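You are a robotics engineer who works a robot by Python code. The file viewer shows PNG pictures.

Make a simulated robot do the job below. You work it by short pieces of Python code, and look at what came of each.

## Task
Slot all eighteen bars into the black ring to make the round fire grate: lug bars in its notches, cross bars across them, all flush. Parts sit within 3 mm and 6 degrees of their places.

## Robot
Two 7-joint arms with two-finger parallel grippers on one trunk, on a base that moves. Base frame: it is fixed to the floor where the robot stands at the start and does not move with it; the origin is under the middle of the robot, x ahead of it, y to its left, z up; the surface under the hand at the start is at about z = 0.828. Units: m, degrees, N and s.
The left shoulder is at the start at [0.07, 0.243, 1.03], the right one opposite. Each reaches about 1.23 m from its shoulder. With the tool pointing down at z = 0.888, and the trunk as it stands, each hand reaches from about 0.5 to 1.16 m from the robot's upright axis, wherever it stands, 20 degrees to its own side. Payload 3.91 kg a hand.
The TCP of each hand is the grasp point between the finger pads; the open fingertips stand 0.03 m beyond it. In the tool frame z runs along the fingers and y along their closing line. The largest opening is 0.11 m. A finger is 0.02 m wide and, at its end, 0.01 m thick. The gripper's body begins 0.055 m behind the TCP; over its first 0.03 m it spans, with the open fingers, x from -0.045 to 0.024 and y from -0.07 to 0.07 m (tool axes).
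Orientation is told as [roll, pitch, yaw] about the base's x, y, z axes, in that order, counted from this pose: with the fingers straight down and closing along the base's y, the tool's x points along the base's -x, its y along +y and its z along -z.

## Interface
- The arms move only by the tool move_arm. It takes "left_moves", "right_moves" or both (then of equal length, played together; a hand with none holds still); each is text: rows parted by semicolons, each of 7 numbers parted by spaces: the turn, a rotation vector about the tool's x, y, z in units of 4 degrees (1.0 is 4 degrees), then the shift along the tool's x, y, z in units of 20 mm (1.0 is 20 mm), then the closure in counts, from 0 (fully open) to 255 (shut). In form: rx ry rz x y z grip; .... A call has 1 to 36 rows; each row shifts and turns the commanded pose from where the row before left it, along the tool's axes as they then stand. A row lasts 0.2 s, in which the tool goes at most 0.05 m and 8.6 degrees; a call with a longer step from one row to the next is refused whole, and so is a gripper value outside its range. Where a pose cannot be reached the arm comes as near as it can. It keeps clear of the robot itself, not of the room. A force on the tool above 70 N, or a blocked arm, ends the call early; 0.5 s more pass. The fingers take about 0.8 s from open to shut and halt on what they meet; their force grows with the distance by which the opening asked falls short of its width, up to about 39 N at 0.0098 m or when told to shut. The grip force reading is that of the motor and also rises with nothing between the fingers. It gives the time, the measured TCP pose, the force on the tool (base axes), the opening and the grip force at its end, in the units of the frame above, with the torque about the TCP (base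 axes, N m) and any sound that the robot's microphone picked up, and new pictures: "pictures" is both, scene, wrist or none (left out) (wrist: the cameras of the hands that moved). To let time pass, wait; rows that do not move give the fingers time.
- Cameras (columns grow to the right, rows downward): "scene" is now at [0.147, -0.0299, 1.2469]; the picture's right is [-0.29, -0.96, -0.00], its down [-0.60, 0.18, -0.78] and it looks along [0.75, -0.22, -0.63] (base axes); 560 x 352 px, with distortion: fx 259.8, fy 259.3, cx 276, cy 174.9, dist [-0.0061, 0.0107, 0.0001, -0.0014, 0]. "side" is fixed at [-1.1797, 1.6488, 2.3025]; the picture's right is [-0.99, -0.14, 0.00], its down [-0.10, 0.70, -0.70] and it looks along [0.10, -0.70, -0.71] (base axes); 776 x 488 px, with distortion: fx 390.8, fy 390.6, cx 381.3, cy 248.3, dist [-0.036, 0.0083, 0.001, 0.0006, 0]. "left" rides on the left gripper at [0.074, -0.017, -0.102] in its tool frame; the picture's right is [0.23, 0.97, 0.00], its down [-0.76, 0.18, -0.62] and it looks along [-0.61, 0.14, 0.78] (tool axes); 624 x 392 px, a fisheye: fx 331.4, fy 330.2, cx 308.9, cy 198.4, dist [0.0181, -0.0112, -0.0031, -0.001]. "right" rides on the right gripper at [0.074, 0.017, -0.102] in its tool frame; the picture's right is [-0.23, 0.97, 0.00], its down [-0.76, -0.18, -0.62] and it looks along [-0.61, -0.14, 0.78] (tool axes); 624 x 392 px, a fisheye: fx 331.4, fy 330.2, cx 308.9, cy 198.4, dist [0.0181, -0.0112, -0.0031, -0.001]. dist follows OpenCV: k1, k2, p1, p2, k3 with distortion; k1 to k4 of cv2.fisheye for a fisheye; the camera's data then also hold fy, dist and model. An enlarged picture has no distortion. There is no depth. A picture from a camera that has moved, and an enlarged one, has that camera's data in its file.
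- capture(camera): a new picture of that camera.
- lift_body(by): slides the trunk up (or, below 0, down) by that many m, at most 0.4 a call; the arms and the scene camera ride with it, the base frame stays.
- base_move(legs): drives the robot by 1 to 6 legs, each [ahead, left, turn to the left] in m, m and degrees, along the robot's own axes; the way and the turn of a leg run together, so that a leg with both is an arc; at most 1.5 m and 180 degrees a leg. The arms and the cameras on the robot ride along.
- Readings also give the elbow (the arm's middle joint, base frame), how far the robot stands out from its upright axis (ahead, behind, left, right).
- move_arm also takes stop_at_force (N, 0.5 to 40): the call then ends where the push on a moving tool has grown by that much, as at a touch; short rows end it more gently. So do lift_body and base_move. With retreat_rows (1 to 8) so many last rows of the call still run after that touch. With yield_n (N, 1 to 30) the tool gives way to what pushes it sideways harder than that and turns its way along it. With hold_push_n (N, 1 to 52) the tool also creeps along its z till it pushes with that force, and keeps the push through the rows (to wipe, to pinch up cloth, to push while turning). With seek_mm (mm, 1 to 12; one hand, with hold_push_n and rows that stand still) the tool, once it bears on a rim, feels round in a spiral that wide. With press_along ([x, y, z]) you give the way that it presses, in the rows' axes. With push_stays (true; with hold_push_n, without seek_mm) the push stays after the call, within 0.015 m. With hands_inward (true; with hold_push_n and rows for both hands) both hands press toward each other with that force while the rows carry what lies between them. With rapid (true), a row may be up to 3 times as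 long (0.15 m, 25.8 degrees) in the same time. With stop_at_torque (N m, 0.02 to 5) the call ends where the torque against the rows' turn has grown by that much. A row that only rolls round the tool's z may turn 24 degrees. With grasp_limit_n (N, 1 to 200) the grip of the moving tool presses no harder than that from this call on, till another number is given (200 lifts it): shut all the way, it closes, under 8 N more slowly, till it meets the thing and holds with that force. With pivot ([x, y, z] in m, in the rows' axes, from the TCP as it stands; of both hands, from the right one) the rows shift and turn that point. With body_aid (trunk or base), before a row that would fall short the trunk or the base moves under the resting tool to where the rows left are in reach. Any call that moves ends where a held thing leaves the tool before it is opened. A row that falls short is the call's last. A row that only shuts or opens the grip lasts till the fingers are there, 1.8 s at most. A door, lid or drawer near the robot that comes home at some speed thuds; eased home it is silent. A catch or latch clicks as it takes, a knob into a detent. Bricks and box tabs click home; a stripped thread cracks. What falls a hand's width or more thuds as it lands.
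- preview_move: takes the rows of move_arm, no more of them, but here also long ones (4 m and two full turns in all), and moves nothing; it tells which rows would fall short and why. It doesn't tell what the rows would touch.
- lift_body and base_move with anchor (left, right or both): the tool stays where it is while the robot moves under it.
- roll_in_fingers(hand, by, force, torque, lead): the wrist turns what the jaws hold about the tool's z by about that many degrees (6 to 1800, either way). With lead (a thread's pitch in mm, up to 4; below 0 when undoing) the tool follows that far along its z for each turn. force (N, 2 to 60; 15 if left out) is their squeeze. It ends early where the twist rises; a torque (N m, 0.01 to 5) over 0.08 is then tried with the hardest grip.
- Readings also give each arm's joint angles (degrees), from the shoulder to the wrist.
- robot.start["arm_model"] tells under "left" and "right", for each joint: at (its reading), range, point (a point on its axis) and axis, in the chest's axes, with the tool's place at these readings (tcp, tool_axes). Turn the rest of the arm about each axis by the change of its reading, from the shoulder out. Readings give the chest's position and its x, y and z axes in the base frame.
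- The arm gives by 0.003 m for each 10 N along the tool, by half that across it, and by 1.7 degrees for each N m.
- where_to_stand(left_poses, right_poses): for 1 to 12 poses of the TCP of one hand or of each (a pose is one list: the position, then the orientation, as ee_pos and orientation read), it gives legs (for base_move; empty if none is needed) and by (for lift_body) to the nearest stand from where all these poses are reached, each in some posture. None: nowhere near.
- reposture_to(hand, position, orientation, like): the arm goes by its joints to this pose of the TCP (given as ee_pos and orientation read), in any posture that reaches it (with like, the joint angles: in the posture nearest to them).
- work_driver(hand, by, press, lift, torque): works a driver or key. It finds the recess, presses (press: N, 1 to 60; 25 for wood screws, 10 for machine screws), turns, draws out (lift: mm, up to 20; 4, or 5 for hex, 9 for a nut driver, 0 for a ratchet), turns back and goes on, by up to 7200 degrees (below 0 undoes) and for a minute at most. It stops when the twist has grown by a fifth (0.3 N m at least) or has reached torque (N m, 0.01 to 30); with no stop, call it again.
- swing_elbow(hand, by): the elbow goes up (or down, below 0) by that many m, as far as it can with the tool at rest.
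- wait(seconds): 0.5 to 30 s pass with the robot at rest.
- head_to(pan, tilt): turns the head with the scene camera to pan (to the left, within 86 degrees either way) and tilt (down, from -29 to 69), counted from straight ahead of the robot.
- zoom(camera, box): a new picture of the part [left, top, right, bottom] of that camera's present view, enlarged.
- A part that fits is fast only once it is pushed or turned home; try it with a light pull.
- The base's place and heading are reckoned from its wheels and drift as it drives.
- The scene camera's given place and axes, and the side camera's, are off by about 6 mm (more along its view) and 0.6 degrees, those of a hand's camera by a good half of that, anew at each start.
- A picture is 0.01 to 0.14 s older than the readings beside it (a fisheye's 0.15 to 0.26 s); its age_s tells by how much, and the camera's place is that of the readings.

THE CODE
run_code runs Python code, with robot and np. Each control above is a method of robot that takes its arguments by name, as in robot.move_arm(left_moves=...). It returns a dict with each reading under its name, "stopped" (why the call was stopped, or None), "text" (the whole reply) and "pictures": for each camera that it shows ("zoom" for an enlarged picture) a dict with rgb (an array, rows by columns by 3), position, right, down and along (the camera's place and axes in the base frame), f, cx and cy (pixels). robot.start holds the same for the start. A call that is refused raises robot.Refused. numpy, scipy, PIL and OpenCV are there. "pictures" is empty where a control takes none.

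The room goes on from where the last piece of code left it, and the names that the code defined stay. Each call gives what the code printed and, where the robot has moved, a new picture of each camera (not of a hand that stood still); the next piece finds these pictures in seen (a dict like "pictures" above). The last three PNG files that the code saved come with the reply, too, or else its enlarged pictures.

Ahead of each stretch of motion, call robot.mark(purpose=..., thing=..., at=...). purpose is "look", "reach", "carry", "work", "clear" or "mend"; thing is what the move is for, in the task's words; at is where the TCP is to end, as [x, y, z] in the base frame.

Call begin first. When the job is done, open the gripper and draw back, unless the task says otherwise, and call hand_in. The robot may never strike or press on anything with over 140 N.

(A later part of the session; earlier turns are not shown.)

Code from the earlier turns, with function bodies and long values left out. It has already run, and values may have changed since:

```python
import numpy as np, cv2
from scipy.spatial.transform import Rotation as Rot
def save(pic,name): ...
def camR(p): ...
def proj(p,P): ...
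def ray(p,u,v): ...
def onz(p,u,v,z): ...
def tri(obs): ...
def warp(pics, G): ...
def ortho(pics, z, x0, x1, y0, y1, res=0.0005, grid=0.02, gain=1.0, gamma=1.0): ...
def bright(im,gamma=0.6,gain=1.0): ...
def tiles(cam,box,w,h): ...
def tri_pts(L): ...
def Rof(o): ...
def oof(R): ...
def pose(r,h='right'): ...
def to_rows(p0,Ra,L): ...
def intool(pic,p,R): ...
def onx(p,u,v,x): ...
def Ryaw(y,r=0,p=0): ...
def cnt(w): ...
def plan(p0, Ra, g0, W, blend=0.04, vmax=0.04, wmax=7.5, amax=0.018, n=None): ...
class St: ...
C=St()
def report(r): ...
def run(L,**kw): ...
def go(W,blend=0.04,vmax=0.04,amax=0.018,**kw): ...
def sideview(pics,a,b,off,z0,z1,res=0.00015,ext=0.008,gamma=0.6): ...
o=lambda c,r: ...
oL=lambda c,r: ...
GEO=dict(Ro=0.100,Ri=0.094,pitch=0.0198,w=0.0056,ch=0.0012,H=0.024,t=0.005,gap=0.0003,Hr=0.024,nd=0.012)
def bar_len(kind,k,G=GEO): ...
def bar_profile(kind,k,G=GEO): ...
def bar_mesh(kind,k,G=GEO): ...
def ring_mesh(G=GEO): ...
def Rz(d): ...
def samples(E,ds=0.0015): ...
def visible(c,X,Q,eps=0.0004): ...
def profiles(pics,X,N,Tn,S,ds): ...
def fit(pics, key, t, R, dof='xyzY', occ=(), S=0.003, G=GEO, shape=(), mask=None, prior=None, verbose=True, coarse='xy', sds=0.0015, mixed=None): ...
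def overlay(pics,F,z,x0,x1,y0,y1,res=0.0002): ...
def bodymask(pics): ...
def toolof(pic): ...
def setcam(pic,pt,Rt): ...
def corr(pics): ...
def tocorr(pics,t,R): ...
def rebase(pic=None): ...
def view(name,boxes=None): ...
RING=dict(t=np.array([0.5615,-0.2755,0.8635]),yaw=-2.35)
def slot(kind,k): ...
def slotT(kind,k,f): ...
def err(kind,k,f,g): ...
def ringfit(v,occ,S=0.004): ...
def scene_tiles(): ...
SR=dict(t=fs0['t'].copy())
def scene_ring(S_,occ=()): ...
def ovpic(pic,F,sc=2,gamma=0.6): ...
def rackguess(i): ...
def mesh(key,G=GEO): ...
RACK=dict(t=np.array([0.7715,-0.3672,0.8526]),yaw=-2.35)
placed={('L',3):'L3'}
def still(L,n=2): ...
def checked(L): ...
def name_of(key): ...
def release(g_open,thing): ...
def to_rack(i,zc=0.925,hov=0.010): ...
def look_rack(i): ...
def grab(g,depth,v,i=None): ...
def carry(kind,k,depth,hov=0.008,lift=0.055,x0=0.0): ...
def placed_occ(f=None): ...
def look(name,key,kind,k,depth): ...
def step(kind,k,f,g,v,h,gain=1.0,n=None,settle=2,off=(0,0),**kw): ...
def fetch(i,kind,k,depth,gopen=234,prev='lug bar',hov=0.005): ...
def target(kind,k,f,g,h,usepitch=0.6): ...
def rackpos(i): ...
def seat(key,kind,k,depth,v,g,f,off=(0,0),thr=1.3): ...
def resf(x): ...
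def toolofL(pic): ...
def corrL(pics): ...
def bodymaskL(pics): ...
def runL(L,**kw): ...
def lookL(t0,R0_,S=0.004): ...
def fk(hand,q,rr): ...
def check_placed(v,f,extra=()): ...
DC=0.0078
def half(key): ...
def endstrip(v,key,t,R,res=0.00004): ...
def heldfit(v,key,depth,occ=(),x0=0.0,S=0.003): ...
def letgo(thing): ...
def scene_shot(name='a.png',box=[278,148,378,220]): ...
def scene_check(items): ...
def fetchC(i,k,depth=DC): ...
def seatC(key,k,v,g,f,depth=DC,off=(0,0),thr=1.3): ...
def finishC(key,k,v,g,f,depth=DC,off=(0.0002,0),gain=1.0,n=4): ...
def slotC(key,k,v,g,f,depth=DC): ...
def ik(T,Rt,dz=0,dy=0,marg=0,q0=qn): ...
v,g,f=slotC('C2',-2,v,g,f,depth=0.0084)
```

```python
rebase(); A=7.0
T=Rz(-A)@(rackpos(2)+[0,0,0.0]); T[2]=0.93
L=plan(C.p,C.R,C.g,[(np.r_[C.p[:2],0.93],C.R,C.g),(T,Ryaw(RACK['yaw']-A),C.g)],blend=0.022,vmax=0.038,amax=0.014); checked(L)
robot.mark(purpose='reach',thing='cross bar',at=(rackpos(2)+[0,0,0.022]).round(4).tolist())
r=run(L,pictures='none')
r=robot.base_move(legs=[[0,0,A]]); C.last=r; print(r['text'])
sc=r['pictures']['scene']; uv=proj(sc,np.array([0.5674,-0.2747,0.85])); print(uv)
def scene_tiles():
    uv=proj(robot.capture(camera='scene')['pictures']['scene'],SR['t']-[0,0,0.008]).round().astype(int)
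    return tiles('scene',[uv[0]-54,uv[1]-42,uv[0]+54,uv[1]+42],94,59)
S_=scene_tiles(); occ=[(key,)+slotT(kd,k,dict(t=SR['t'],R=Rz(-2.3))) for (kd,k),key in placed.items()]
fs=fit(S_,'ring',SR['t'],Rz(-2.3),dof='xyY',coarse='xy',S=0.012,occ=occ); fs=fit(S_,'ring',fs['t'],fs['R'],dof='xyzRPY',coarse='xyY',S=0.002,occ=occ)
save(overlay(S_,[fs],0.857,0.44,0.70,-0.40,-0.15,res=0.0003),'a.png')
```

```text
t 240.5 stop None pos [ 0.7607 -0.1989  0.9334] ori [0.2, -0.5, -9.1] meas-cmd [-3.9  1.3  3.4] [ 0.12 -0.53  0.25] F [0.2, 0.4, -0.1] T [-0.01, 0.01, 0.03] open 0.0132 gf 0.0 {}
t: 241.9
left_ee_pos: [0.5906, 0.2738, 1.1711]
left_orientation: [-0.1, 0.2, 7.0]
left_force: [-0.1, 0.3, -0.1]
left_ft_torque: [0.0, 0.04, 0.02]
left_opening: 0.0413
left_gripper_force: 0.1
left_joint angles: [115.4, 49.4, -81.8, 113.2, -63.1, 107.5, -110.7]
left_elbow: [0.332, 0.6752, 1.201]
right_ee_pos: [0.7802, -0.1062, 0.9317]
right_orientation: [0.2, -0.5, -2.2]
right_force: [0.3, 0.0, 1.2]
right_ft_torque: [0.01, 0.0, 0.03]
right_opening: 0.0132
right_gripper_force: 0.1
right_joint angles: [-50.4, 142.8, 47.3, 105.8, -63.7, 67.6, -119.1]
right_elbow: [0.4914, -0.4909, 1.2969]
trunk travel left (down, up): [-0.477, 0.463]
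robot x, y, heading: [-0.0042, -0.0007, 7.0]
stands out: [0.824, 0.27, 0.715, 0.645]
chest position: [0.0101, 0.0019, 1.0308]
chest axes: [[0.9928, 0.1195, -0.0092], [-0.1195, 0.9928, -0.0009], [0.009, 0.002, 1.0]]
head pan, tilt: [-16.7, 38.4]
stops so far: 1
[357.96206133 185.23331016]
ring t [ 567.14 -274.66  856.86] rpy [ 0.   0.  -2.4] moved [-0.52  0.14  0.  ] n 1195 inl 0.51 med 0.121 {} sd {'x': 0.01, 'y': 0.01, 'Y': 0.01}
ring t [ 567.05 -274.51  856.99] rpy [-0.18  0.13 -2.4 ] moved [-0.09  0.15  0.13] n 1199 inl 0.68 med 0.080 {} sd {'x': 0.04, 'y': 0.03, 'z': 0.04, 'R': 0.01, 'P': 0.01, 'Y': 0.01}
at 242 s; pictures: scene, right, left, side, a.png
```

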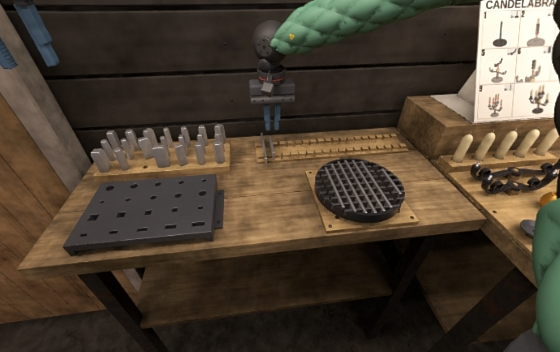

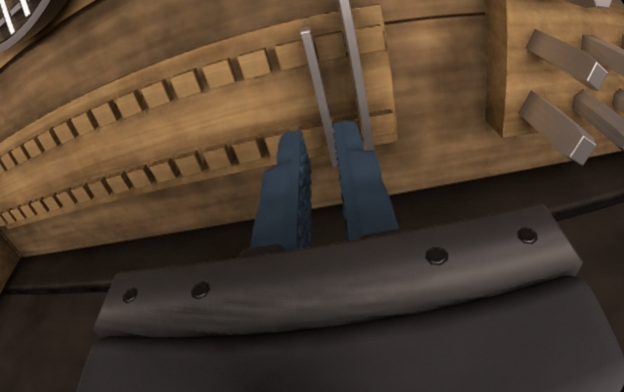

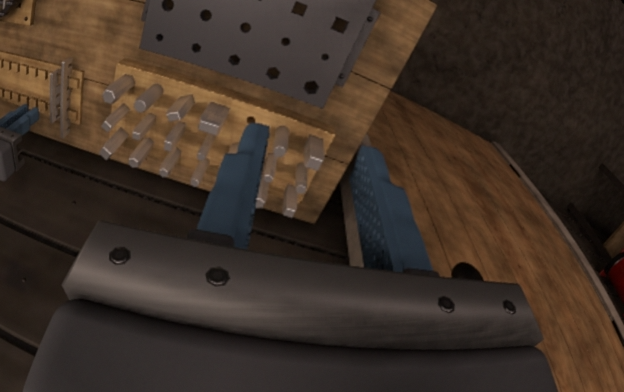

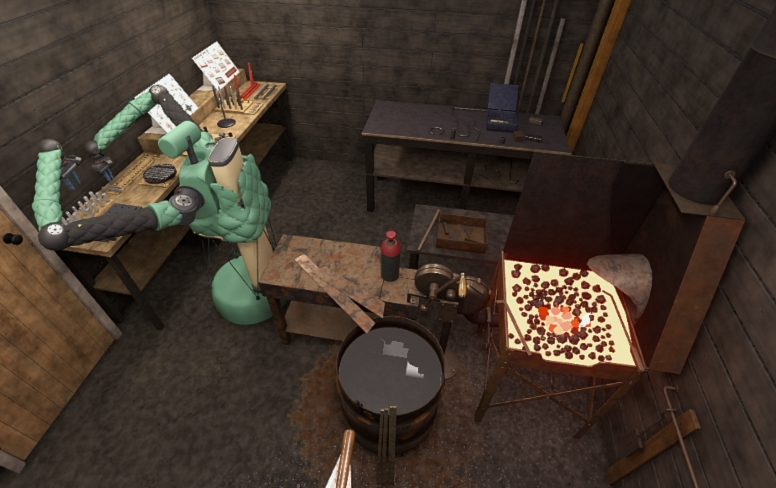

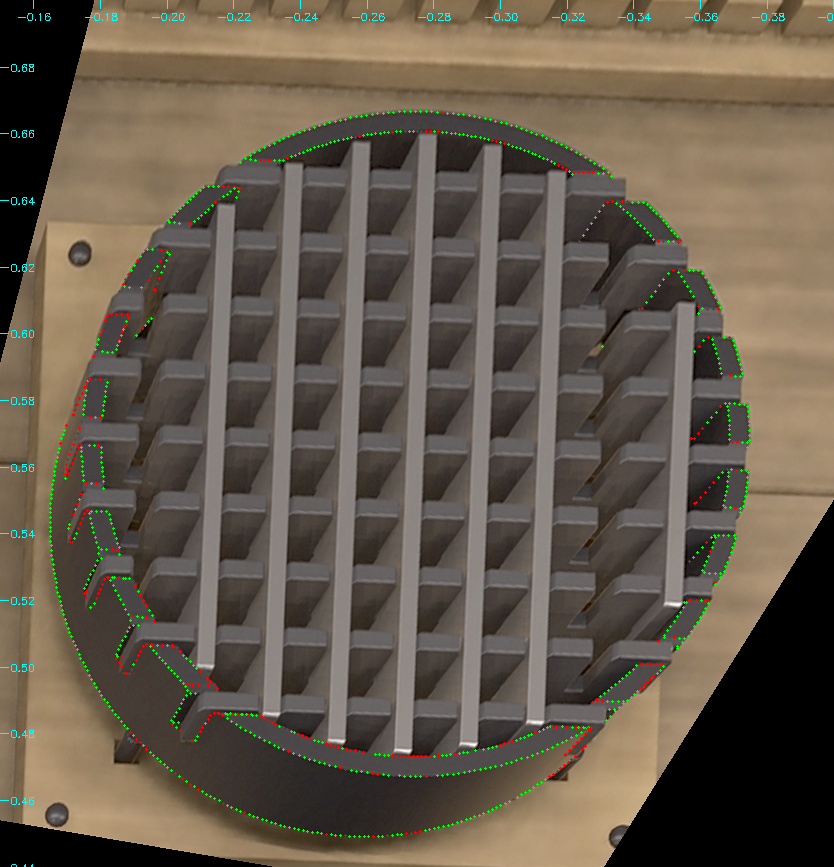

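```python
_ss=scene_shot
def scene_shot(name='a.png',box=[306,148,412,226]): return _ss(name,box)
rebase(); T=rackpos(2)+[0.001,-0.0005,0.04]
L=still(plan(C.p,C.R,C.g,[(T,Ryaw(RACK['yaw']),C.g)],vmax=0.02,amax=0.010)); checked(L); run(L,pictures='none')
v,g=look_rack(2)
assert g['q']>0.45 and np.abs(g['t']-rackpos(2)).max()<0.0045 and abs(g['e'][2]-RACK['yaw'])<0.8
g['t'][0]-=0.0004
grab(g,DC,v,2); carry('C',4,DC,hov=0.006,lift=0.05)
v,g,f=look('pC4','C4','C',4,DC)
```

```text
t 244.0 stop None pos [ 0.7811 -0.1076  0.8927] ori [0.1, 0.0, -2.3] meas-cmd [-3.2 -1.6  0.2] [ 0.1  -0.    0.05] F [-0.3, 0.0, -0.3] T [0.0, -0.01, -0.02] open 0.0132 gf 0.1 {'left_mean force': [0.03, -0.18, 0.2], 'right_mean force': [-0.11, -0.05, -0.02]}
cam-tool - cmd [-1.95 -0.12  1.3 ] [0.03 0.07 0.02]
C4 t [ 783.83 -105.32  852.5 ] rpy [ 0.    0.   -2.43] moved [ 0.76 -0.04  0.  ] n 236 inl 0.82 med 0.039 {} sd {'x': 0.06, 'y': 0.01, 'Y': 0.02}
  vs rack model [0.55 0.2  0.  ]  bar - tool [  1.5    0.82 -41.3 ]
t 245.7 stop None pos [ 0.7826 -0.1059  0.8753] ori [-0.1, -0.4, -2.3] meas-cmd [-0.8 -0.6  0.6] [-0.12 -0.4   0.13] F [0.1, -0.9, 0.3] T [0.01, -0.02, -0.05] open 0.0039 gf 39.1 {}
t 248.9 stop None pos [ 0.5663 -0.195   0.9141] ori [0.3, -0.1, -2.6] meas-cmd [0.  0.6 0.8] [ 0.3  -0.11 -0.25] F [-0.8, -0.5, -0.7] T [-0.01, 0.01, -0.02] open 0.0039 gf 39.4 {'left_mean force': [-0.39, 0.09, -0.42], 'right_mean force': [0.11, -0.3, -0.81]}
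14 [-36.6, 125.9, 38.8, 135.3, -72.1, 67.6, -106.4]
cam-tool - cmd [-0.78 -1.37  0.3 ] [ 0.13  0.21 -0.28]
  in tool [ 1.4   0.15 22.2 ]
ring t [ 560.93 -276.52  861.8 ] rpy [-0.02  0.1  -2.51] moved [-0.  0.  0.] n 553 inl 0.78 med 0.050 {} sd {'x': 0.01, 'y': 0.01, 'z': 0.03, 'R': 0.02, 'P': 0.03, 'Y': 0.01}
  bar vs slot: along -0.48 across 0.59 up 29.63  rpy [ 0.14  0.11 -0.12]
at 249 s; pictures: scene, right, side, end.png
```

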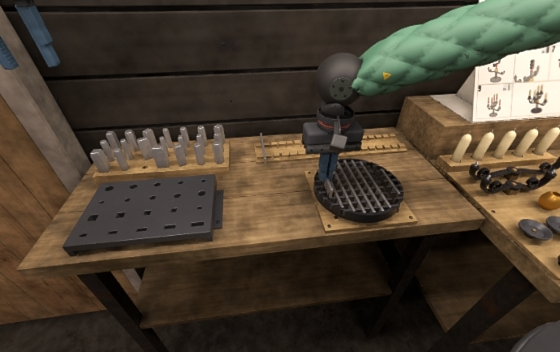

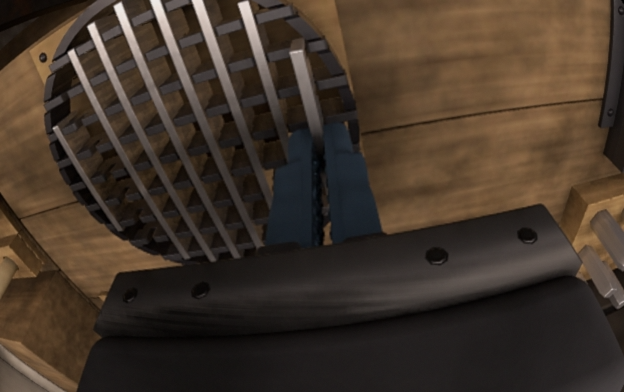

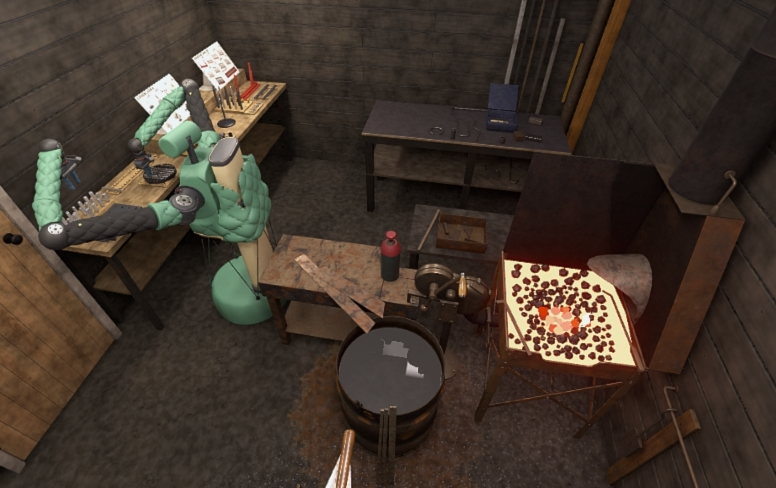

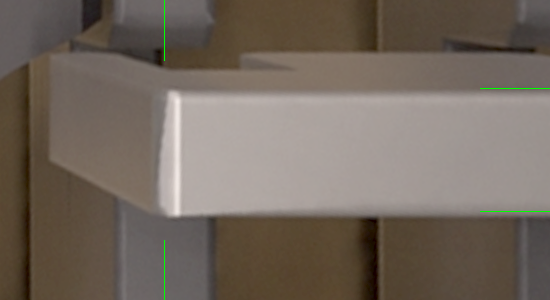

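```python
RING['t']=np.array([0.5618,-0.2758,0.8615]); RING['yaw']=-2.45
v,g,f=slotC('C4',4,v,g,f)
```

```text
cmd delta [  0.3   -0.6  -15.63] [-0.12 -0.08  0.1 ]
t 250.3 stop None pos [ 0.5655 -0.1964  0.8977] ori [0.3, -0.3, -2.6] meas-cmd [-0.3  1.2 -0.3] [ 0.28 -0.44 -0.07] F [4.1, -0.2, 0.3] T [0.01, -0.12, 0.01] open 0.0039 gf 39.4 {'left_mean force': [0.2, 0.13, -0.21], 'right_mean force': [2.33, 0.03, -0.05]}
[-38.0, 125.7, 38.5, 135.7, -74.2, 66.7, -105.5]
cam-tool - cmd [ 0.8   1.09 -0.27] [ 0.12 -0.31 -0.11]
  in tool [ 1.4   0.15 22.2 ]
ring t [ 561.86 -275.14  861.81] rpy [ 0.03 -0.2  -2.52] moved [-0.    0.    0.01] n 458 inl 0.78 med 0.050 {} sd {'x': 0.01, 'y': 0.01, 'z': 0.03, 'R': 0.03, 'P': 0.05, 'Y': 0.01}
  bar vs slot: along -0.04 across -0.27 up 13.63  rpy [ 0.11  0.03 -0.12]
cmd delta [ 0.26  0.2  -5.93] [-0.11 -0.02  0.12]
t 251.9 stop None pos [ 0.5659 -0.1971  0.8919] ori [0.3, -0.1, -2.5] meas-cmd [-0.9 -0.8  0.1] [0.27 0.09 0.02] F [0.5, 0.5, -1.6] T [-0.01, -0.02, 0.04] open 0.0039 gf 38.8 {'left_mean force': [-0.17, 0.21, -0.1], 'right_mean force': [0.59, 0.22, -0.73]}
[-38.6, 125.9, 38.2, 135.6, -74.6, 66.2, -105.4]
cam-tool - cmd [ 0.19 -0.21  0.4 ] [ 0.04  0.22 -0.11]
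  in tool [ 1.4   0.15 22.2 ]
ring t [ 561.87 -275.5   862.61] rpy [-0.04 -0.18 -2.53] moved [0. 0. 0.] n 422 inl 0.80 med 0.046 {} sd {'x': 0.01, 'y': 0.01, 'z': 0.03, 'R': 0.04, 'P': 0.06, 'Y': 0.02}
  bar vs slot: along 0.27 across 0.06 up 7.41  rpy [ 0.1   0.19 -0.1 ]
t 252.9 stop None pos [ 0.566  -0.1971  0.8917] ori [-0.1, 0.1, -2.4] meas-cmd [-1.  -0.6 -0.5] [-0.16  0.09  0.23] F [-0.1, -0.8, 0.1] T [-0.01, -0.02, 0.01] open 0.0131 gf 0.0 {'left_mean force': [-0.18, 0.04, -0.16], 'right_mean force': [0.11, -0.05, -0.45]}
ring t [ 566.8  -274.44  857.17] rpy [-0.15  0.16 -2.38] moved [-0.02  0.02  0.02] n 1134 inl 0.58 med 0.090 {} sd {'x': 0.05, 'y': 0.03, 'z': 0.05, 'R': 0.01, 'P': 0.01, 'Y': 0.01}
  bar vs slot: along -0.00 across -0.00 up 0.05  rpy [-0.   -1.25  0.  ]
at 253 s; pictures: scene, right, side, end.png, a.png
```

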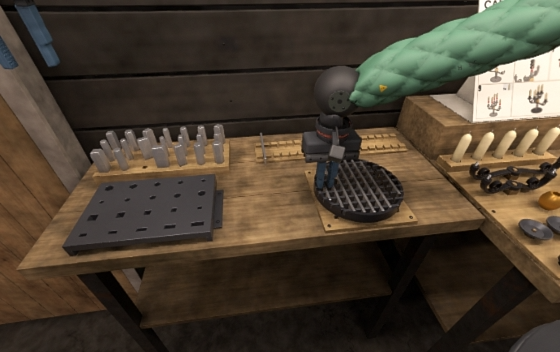

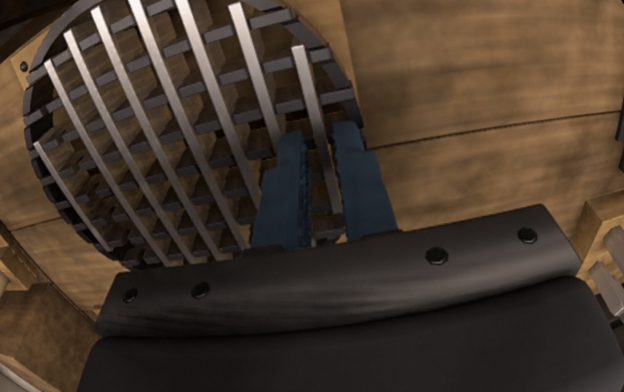

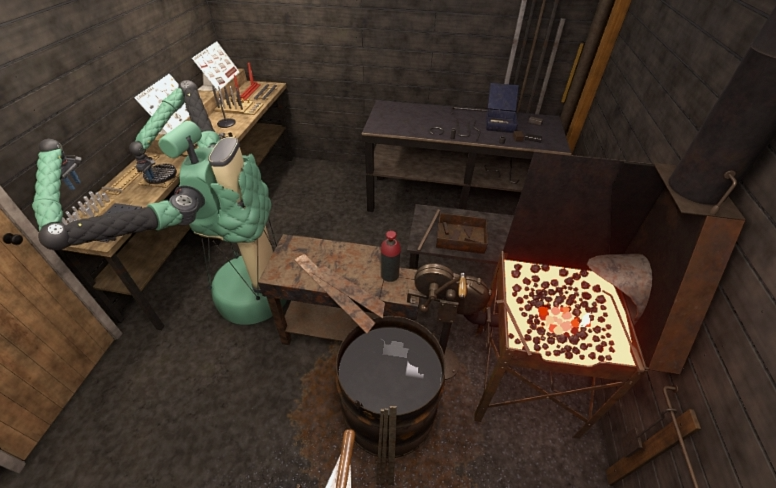

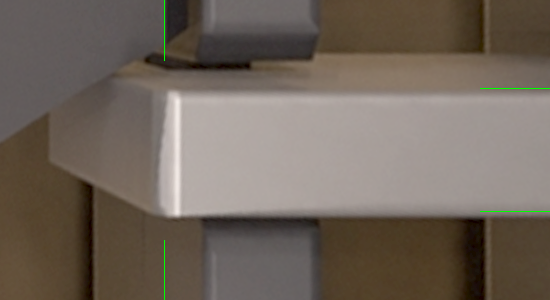

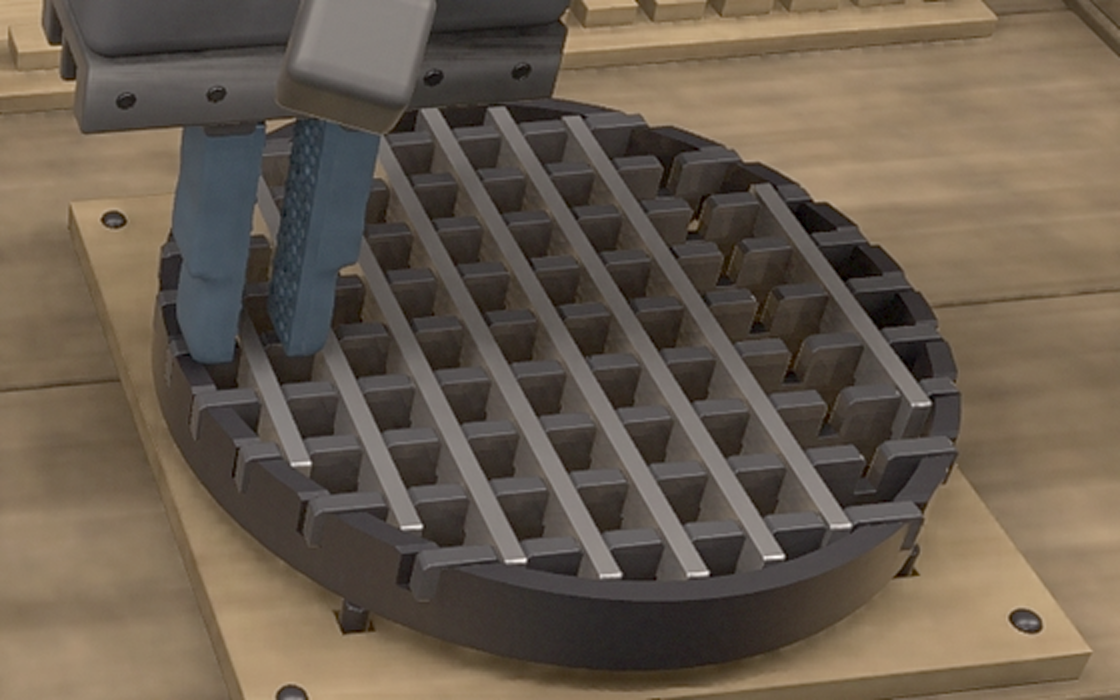

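```python
placed[('C',4)]='C4'
v,g,f=fetchC(1,-3)
```

```text
t 255.7 stop None pos [ 0.7823 -0.0775  0.8927] ori [0.3, -0.2, -2.1] meas-cmd [-2.   4.1  0.2] [ 0.29 -0.21  0.25] F [0.8, 0.1, -0.2] T [0.01, 0.0, 0.01] open 0.0131 gf 0.1 {'left_mean force': [-0.34, -0.28, -0.07], 'right_mean force': [0.0, -0.44, -0.06]}
13 [-53.6, 145.8, 47.2, 105.0, -64.7, 64.6, -117.2]
cam-tool - cmd [ 0.71  2.95 -1.18] [ 0.12 -0.12  0.33]
C3 t [785.07 -80.83 852.5 ] rpy [ 0.    0.   -2.44] moved [ 0. -0.  0.] n 370 inl 0.81 med 0.059 {} sd {'x': 0.06, 'y': 0.01, 'Y': 0.01}
  vs rack model [0.81 0.81 0.  ]  bar - tool [  0.1   -2.14 -38.82]
t 257.3 stop None pos [ 0.7826 -0.0815  0.8783] ori [0.1, 0.0, -2.4] meas-cmd [-2.5 -0.7  3.6] [ 0.1  -0.    0.04] F [-0.3, -0.1, -0.2] T [0.0, 0.0, -0.01] open 0.0041 gf 38.6 {}
t 261.6 stop None pos [ 0.5577 -0.3343  0.9138] ori [-0.1, -0.2, -2.5] meas-cmd [-1.6  0.9  0.5] [-0.11 -0.2  -0.05] F [0.5, -0.1, -1.6] T [0.01, 0.0, 0.0] open 0.0041 gf 38.7 {'left_mean force': [0.04, 0.02, -0.04], 'right_mean force': [0.03, 0.02, -1.06]}
17 [-26.2, 104.4, 31.1, 135.0, -78.4, 83.7, -119.3]
cam-tool - cmd [0.24 0.57 0.1 ] [-0.32  0.02 -0.19]
  in tool [-0.84  0.15 22.2 ]
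ring t [ 564.07 -277.01  861.4 ] rpy [-0.16  0.01 -2.52] moved [ 0.02 -0.02 -0.01] n 798 inl 0.77 med 0.045 {} sd {'x': 0.01, 'y': 0.02, 'z': 0.02, 'R': 0.02, 'P': 0.02, 'Y': 0.01}
  bar vs slot: along -1.21 across 1.63 up 29.62  rpy [-0.16 -0.   -0.12]
at 262 s; pictures: scene, right, side, end.png
```

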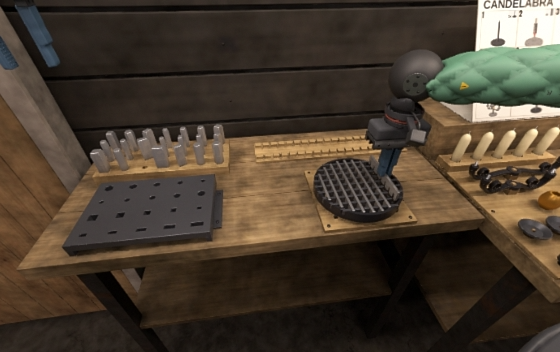

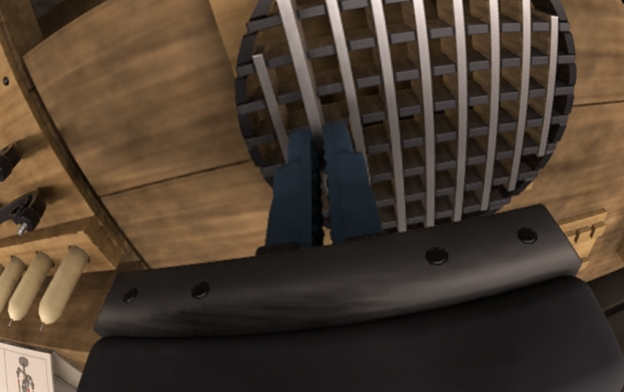

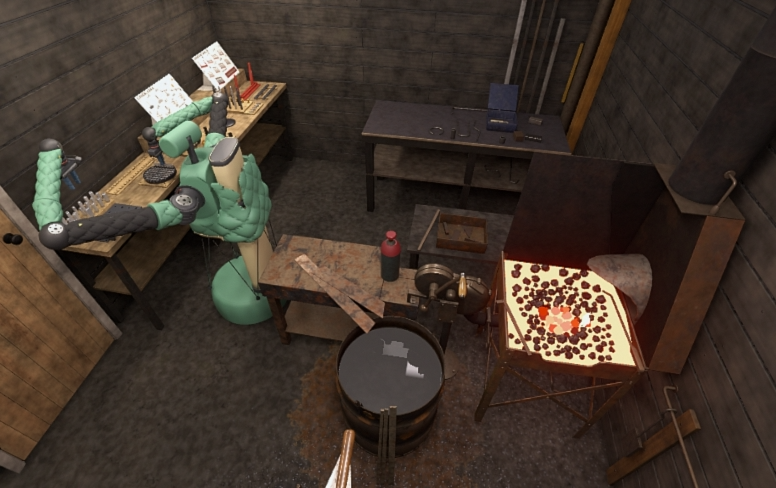

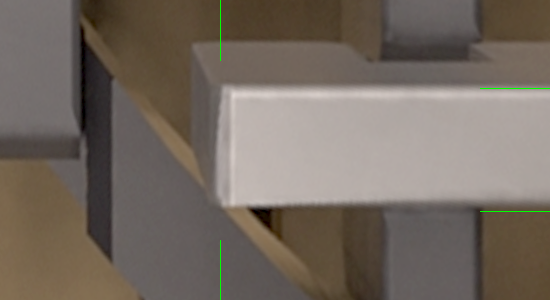

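```python
g=heldfit(v,'C3',0.0065); v['err']=err('C',-3,f,g)
v,g,f=slotC('C3',-3,v,g,f,depth=0.0065)
```

```text
in tool [-0.88  0.15 23.5 ]
  bar vs slot: along -1.17 across 1.62 up 28.32  rpy [-0.16 -0.   -0.12]
cmd delta [ 0.94 -1.32 -3.73] [ 0.13 -0.    0.1 ]
t 262.5 stop None pos [ 0.5582 -0.336   0.9094] ori [-0.2, -0.2, -2.5] meas-cmd [-2.2 -0.  -0.2] [-0.03 -0.21  0.04] F [-0.4, 0.4, -1.7] T [-0.02, -0.02, -0.02] open 0.0041 gf 39.2 {'left_mean force': [0.19, 0.28, -0.05], 'right_mean force': [0.06, 0.03, -0.68]}
[-26.4, 104.3, 30.7, 135.1, -79.0, 83.3, -119.3]
cam-tool - cmd [-1.98  0.   -0.87] [-0.09 -0.09 -0.08]
  in tool [-0.88  0.15 23.5 ]
ring t [ 561.58 -277.19  860.53] rpy [-0.12 -0.06 -2.52] moved [-0.01  0.01  0.  ] n 862 inl 0.80 med 0.048 {} sd {'x': 0.01, 'y': 0.01, 'z': 0.02, 'R': 0.02, 'P': 0.02, 'Y': 0.01}
  bar vs slot: along 0.40 across 0.61 up 24.63  rpy [-0.15 -0.02 -0.1 ]
cmd delta [ -0.32  -0.38 -10.63] [0.12 0.01 0.08]
t 263.7 stop None pos [ 0.5581 -0.3342  0.9002] ori [-0.1, -0.1, -2.5] meas-cmd [-0.   2.1  2. ] [ 0.05 -0.04  0.04] F [-1.1, -0.8, -1.5] T [-0.02, 0.05, 0.0] open 0.0041 gf 39.4 {'left_mean force': [0.06, -0.11, 0.05], 'right_mean force': [-0.56, 0.02, -1.22]}
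[-27.3, 104.4, 30.1, 135.1, -79.9, 82.3, -119.2]
cam-tool - cmd [2.44 1.16 0.98] [-0.11  0.1  -0.05]
  in tool [-0.88  0.15 23.5 ]
ring t [ 563.15 -276.88  861.86] rpy [-0.17 -0.04 -2.5 ] moved [ 0. -0.  0.] n 770 inl 0.79 med 0.046 {} sd {'x': 0.01, 'y': 0.02, 'z': 0.02, 'R': 0.02, 'P': 0.02, 'Y': 0.01}
  bar vs slot: along 0.84 across 1.11 up 13.60  rpy [-0.1   0.07 -0.09]
cmd delta [-0.71 -1.04 -7.2 ] [ 0.09 -0.08  0.09]
t 265.3 stop None pos [ 0.5558 -0.3363  0.8938] ori [0.5, -0.4, -2.4] meas-cmd [-4.1 -0.1  1.9] [ 0.65 -0.39  0.1 ] F [2.3, 2.3, 0.7] T [0.03, -0.11, 0.04] open 0.0041 gf 38.9 {'left_mean force': [0.08, -0.37, 0.08], 'right_mean force': [2.4, 1.3, 0.37]}
[-27.3, 103.5, 29.6, 135.3, -80.7, 81.9, -119.5]
cam-tool - cmd [-0.87 -0.32 -0.43] [ 0.43 -0.05 -0.08]
  in tool [-0.88  0.15 23.5 ]
ring t [ 562.57 -276.82  861.07] rpy [-0.19  0.1  -2.58] moved [-0.   -0.01 -0.01] n 732 inl 0.84 med 0.045 {} sd {'x': 0.01, 'y': 0.02, 'z': 0.02, 'R': 0.02, 'P': 0.02, 'Y': 0.01}
  bar vs slot: along 0.01 across -0.12 up 6.74  rpy [ 0.46 -0.17 -0.  ]
t 266.3 stop None pos [ 0.5558 -0.3366  0.8937] ori [0.3, -0.2, -2.5] meas-cmd [-3.2 -0.1  2.2] [ 0.03 -0.14  0.08] F [-0.6, -0.6, 0.4] T [0.02, -0.02, -0.03] open 0.013 gf 0.0 {'left_mean force': [0.12, -0.17, 0.05], 'right_mean force': [0.69, 0.65, 0.17]}
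ring t [ 566.86 -274.49  857.06] rpy [-0.17  0.14 -2.43] moved [ 0.01 -0.01 -0.01] n 1119 inl 0.64 med 0.085 {} sd {'x': 0.04, 'y': 0.03, 'z': 0.04, 'R': 0.01, 'P': 0.01, 'Y': 0.01}
  bar vs slot: along -0.00 across -0.00 up 0.39  rpy [0.   0.28 0.  ]
SEATED C -3
at 266 s; pictures: scene, right, side, end.png, a.png
```

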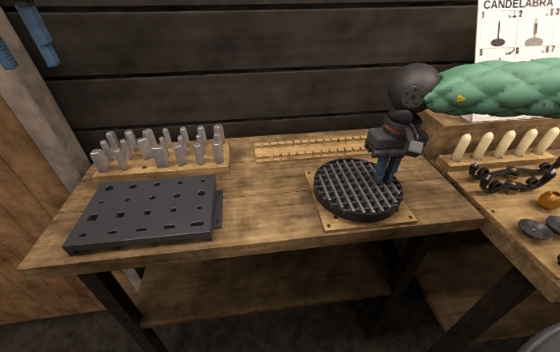

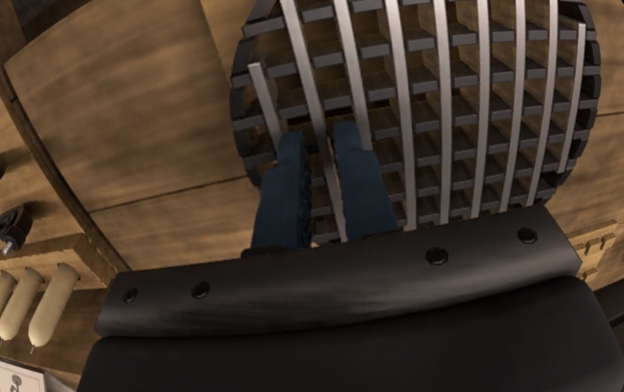

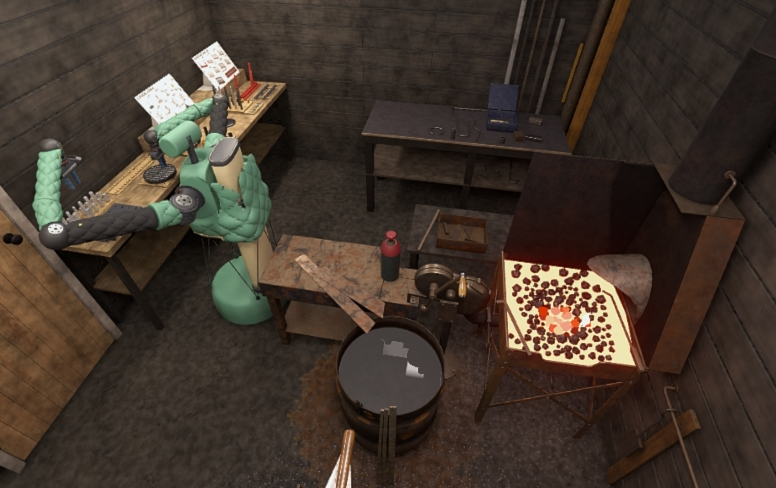

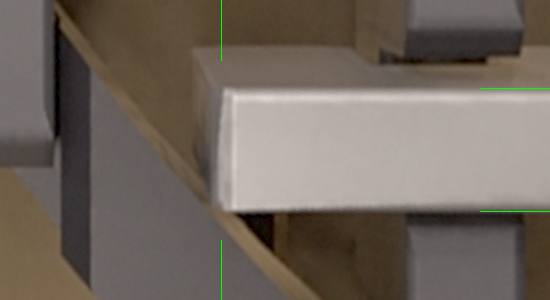

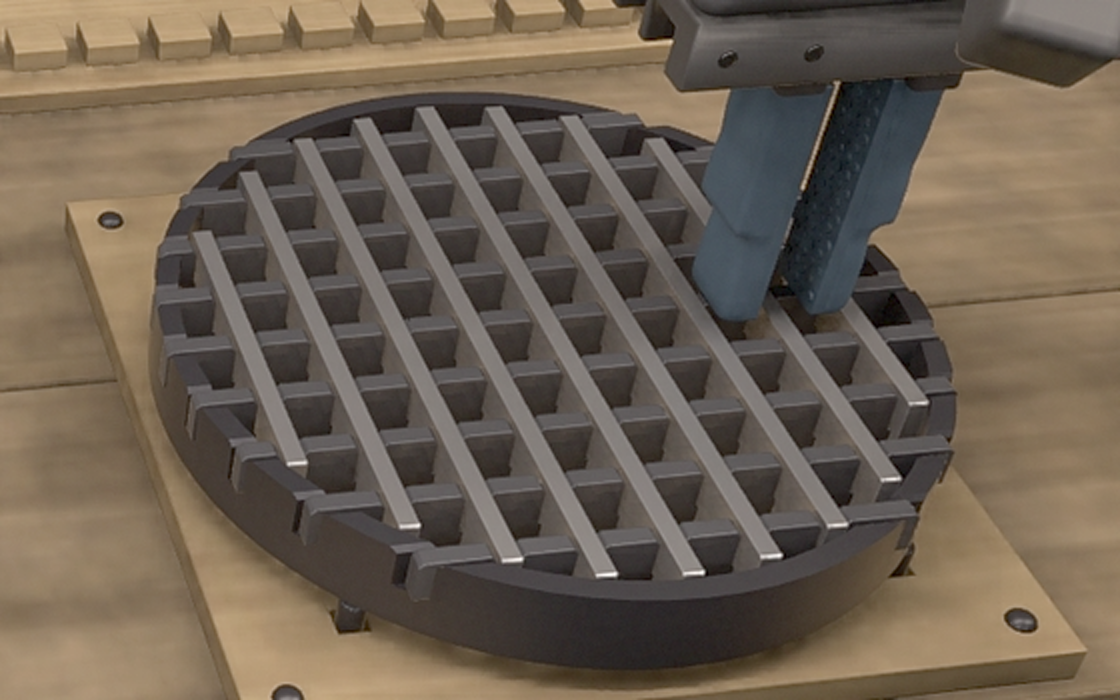

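```python
rebase(); T=np.array([0.545,-0.30,1.05])
robot.mark(purpose='clear',thing='finished fire grate',at=T.tolist())
L=still(plan(C.p,C.R,C.g,[(C.p+[0,0,0.04],C.R,C.g),(T,Ryaw(-2.4),0)],blend=0.025,vmax=0.03,amax=0.012)); checked(L)
r=run(L,left_moves='; '.join(['0 0 0 0 0 0 0']*len(L)),pictures='none'); print(r['left_opening'],r['left_elbow'],[l for l in r['text'].split('\n') if 'lean' in l])
v=view('final',[[200,0,320,120],[300,0,420,120],[200,80,320,200],[300,80,420,200],[230,0,400,15],[330,0,470,140]])
f=ringfit(v,placed_occ()); m=bodymask(v['cp']); S_=scene_tiles()
fs=scene_ring(S_,occ=[(key,)+slotT(kd,k,dict(t=SR['t'],R=Rz(-2.4))) for (kd,k),key in placed.items()])
print(len(placed))
for (kd,k),key in sorted(placed.items()):
    oc=lambda F:[('ring',F['t'],F['R'])]+[(k2,)+slotT(a,b,F) for (a,b),k2 in placed.items() if (a,b)!=(kd,k)]
    s,Rs=slotT(kd,k,f); b=fit(v['cp'],key,s,Rs,dof='xyY',coarse='xy',S=0.0015,mask=m,occ=oc(f),verbose=False)
    e=Rs.T@(b['t']-s)*1000; yw=Rot.from_matrix(Rs.T@b['R']).as_euler('xyz',degrees=True)[2]
    s2,Rs2=slotT(kd,k,fs); t2=s2+Rs2@(e/1000); R2=Rs2@Rz(yw)
    b2=fit(S_,key,t2,R2,dof='zP',coarse='zP',S=0.002,occ=oc(fs),verbose=False)
    print(kd,k,key,'along %.2f across %.2f yaw %.2f | up %.2f tilt %.2f  q %.2f %.2f'%(e[0],e[1],yw,(b2['t']-t2)[2]*1000,Rot.from_matrix(R2.T@b2['R']).as_euler('xyz',degrees=True)[1],b['q'],b2['q']))
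save(ortho(v['cp'],f['t'][2],0.45,0.68,-0.39,-0.16,res=0.00025,gamma=0.6),'b.png'); scene_shot()
```

```text
t 269.0 stop None pos [ 0.541  -0.3014  1.0495] ori [0.2, -0.3, -2.5] meas-cmd [-4.  -1.4 -0.5] [ 0.19 -0.31 -0.1 ] F [-0.7, -0.5, 0.0] T [0.0, 0.02, 0.0] open 0.1104 gf 0.1 {'left_mean force': [-0.06, 0.1, -0.12], 'right_mean force': [0.05, 0.09, -0.03]}
0.1101 [0.335, 0.6733, 1.1986] []
cam-tool - cmd [-1.05 -1.32 -0.06] [ 0.07 -0.21 -0.13]
ring t [ 562.54 -277.58  863.37] rpy [-0.11  0.08 -2.53] moved [ 0. -0.  0.] n 1320 inl 0.72 med 0.055 {} sd {'x': 0.01, 'y': 0.01, 'z': 0.02, 'R': 0.03, 'P': 0.02, 'Y': 0.01}
ring t [ 566.84 -274.43  857.11] rpy [-0.16  0.15 -2.42] moved [-0.  0. -0.] n 1203 inl 0.66 med 0.085 {} sd {'x': 0.04, 'y': 0.03, 'z': 0.04, 'R': 0.01, 'P': 0.01, 'Y': 0.01}
18
C -4 C4 along -0.05 across -0.05 yaw 0.04 | up -0.03 tilt -0.28  q 0.84 0.47
C -3 C3 along -0.06 across -0.08 yaw -0.01 | up 0.38 tilt 0.00  q 0.84 0.34
C -2 C2 along 0.47 across -0.10 yaw 0.00 | up 0.01 tilt -0.21  q 0.88 0.36
C -1 C1 along 0.42 across -0.07 yaw 0.07 | up 0.13 tilt -0.33  q 0.59 0.41
C 0 C0 along 0.20 across -0.05 yaw -0.01 | up -0.08 tilt -0.19  q 0.73 0.39
C 1 C1 along -0.09 across -0.02 yaw -0.03 | up 0.14 tilt -0.05  q 0.86 0.24
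C 2 C2 along -0.13 across -0.14 yaw -0.00 | up -0.11 tilt -0.23  q 0.89 0.41
C 3 C3 along 0.05 across -0.12 yaw -0.06 | up -0.16 tilt -0.27  q 0.85 0.47
C 4 C4 along -0.29 across -0.05 yaw -0.17 | up -0.28 tilt -0.19  q 0.83 0.49
L -4 L4 along 0.06 across -0.16 yaw 0.20 | up -0.25 tilt -0.00  q 0.42 0.43
L -3 L3 along -0.24 across 0.04 yaw 0.02 | up -0.25 tilt -0.01  q 0.48 0.55
L -2 L2 along -0.17 across -0.04 yaw 0.07 | up -0.25 tilt -0.03  q 0.56 0.50
L -1 L1 along -0.09 across -0.18 yaw 0.18 | up -0.22 tilt -0.02  q 0.69 0.44
L 0 L0 along -0.18 across -0.00 yaw 0.11 | up -0.30 tilt 0.00  q 0.61 0.42
L 1 L1 along -0.12 across -0.15 yaw 0.18 | up -0.32 tilt -0.05  q 0.55 0.46
L 2 L2 along -0.13 across -0.20 yaw 0.18 | up -0.31 tilt -0.03  q 0.59 0.41
L 3 L3 along -0.18 across -0.07 yaw 0.07 | up -0.28 tilt -0.08  q 0.54 0.44
L 4 L4 along -0.17 across -0.19 yaw 0.20 | up -0.25 tilt -0.09  q 0.51 0.40
at 269 s; pictures: scene, right, left, side, b.png, a.png
```

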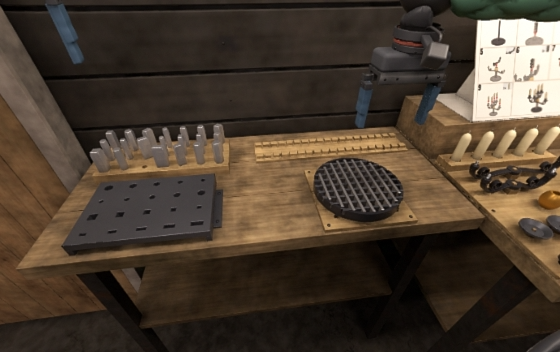

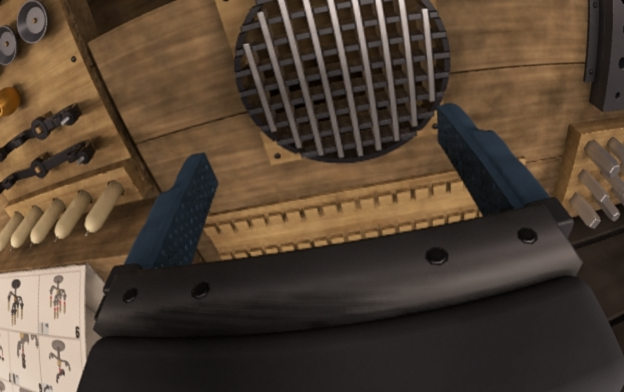

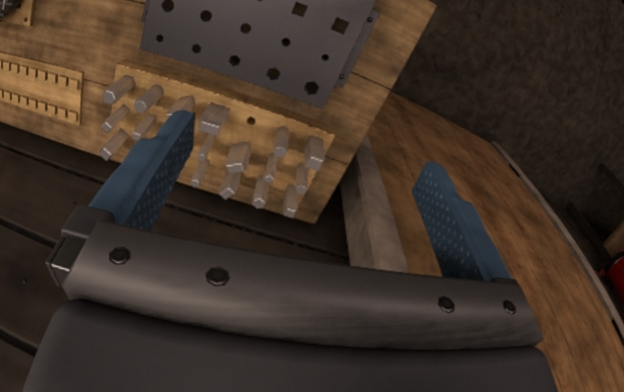

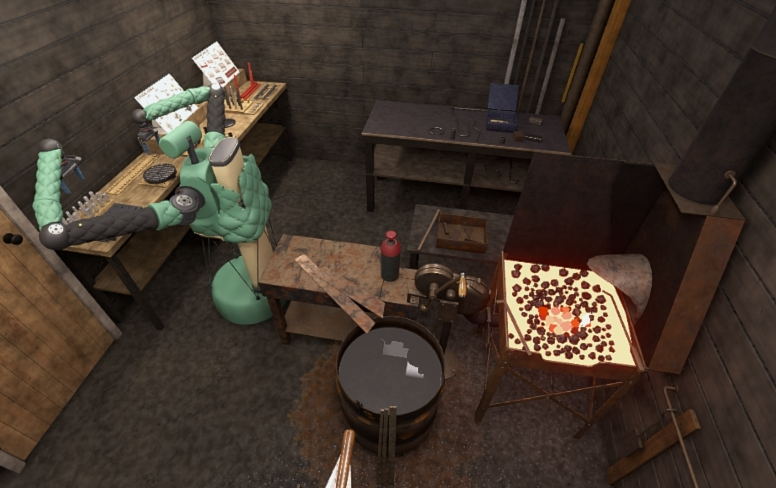

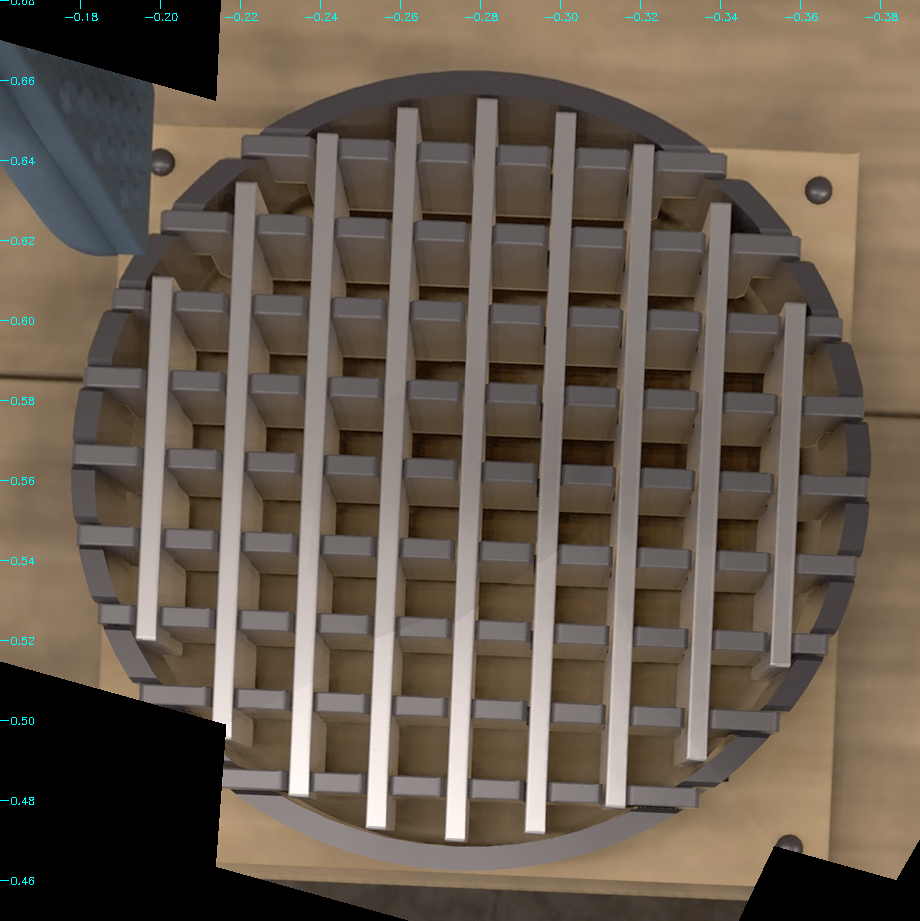

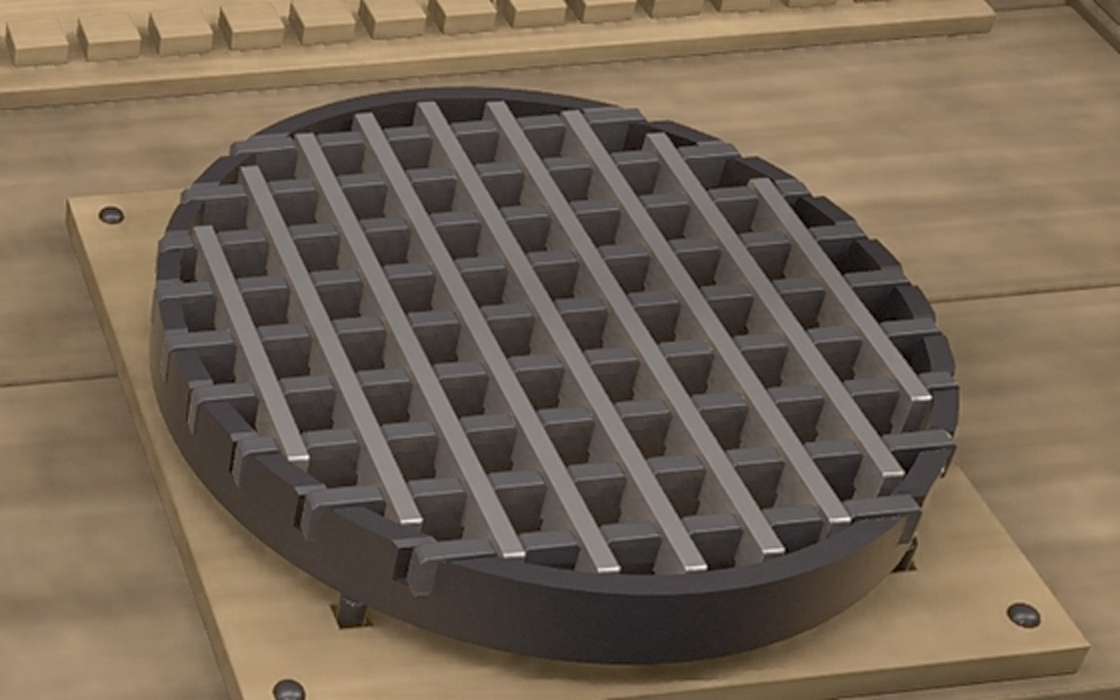

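Request:
hand_in()

```text
Handed in.
```

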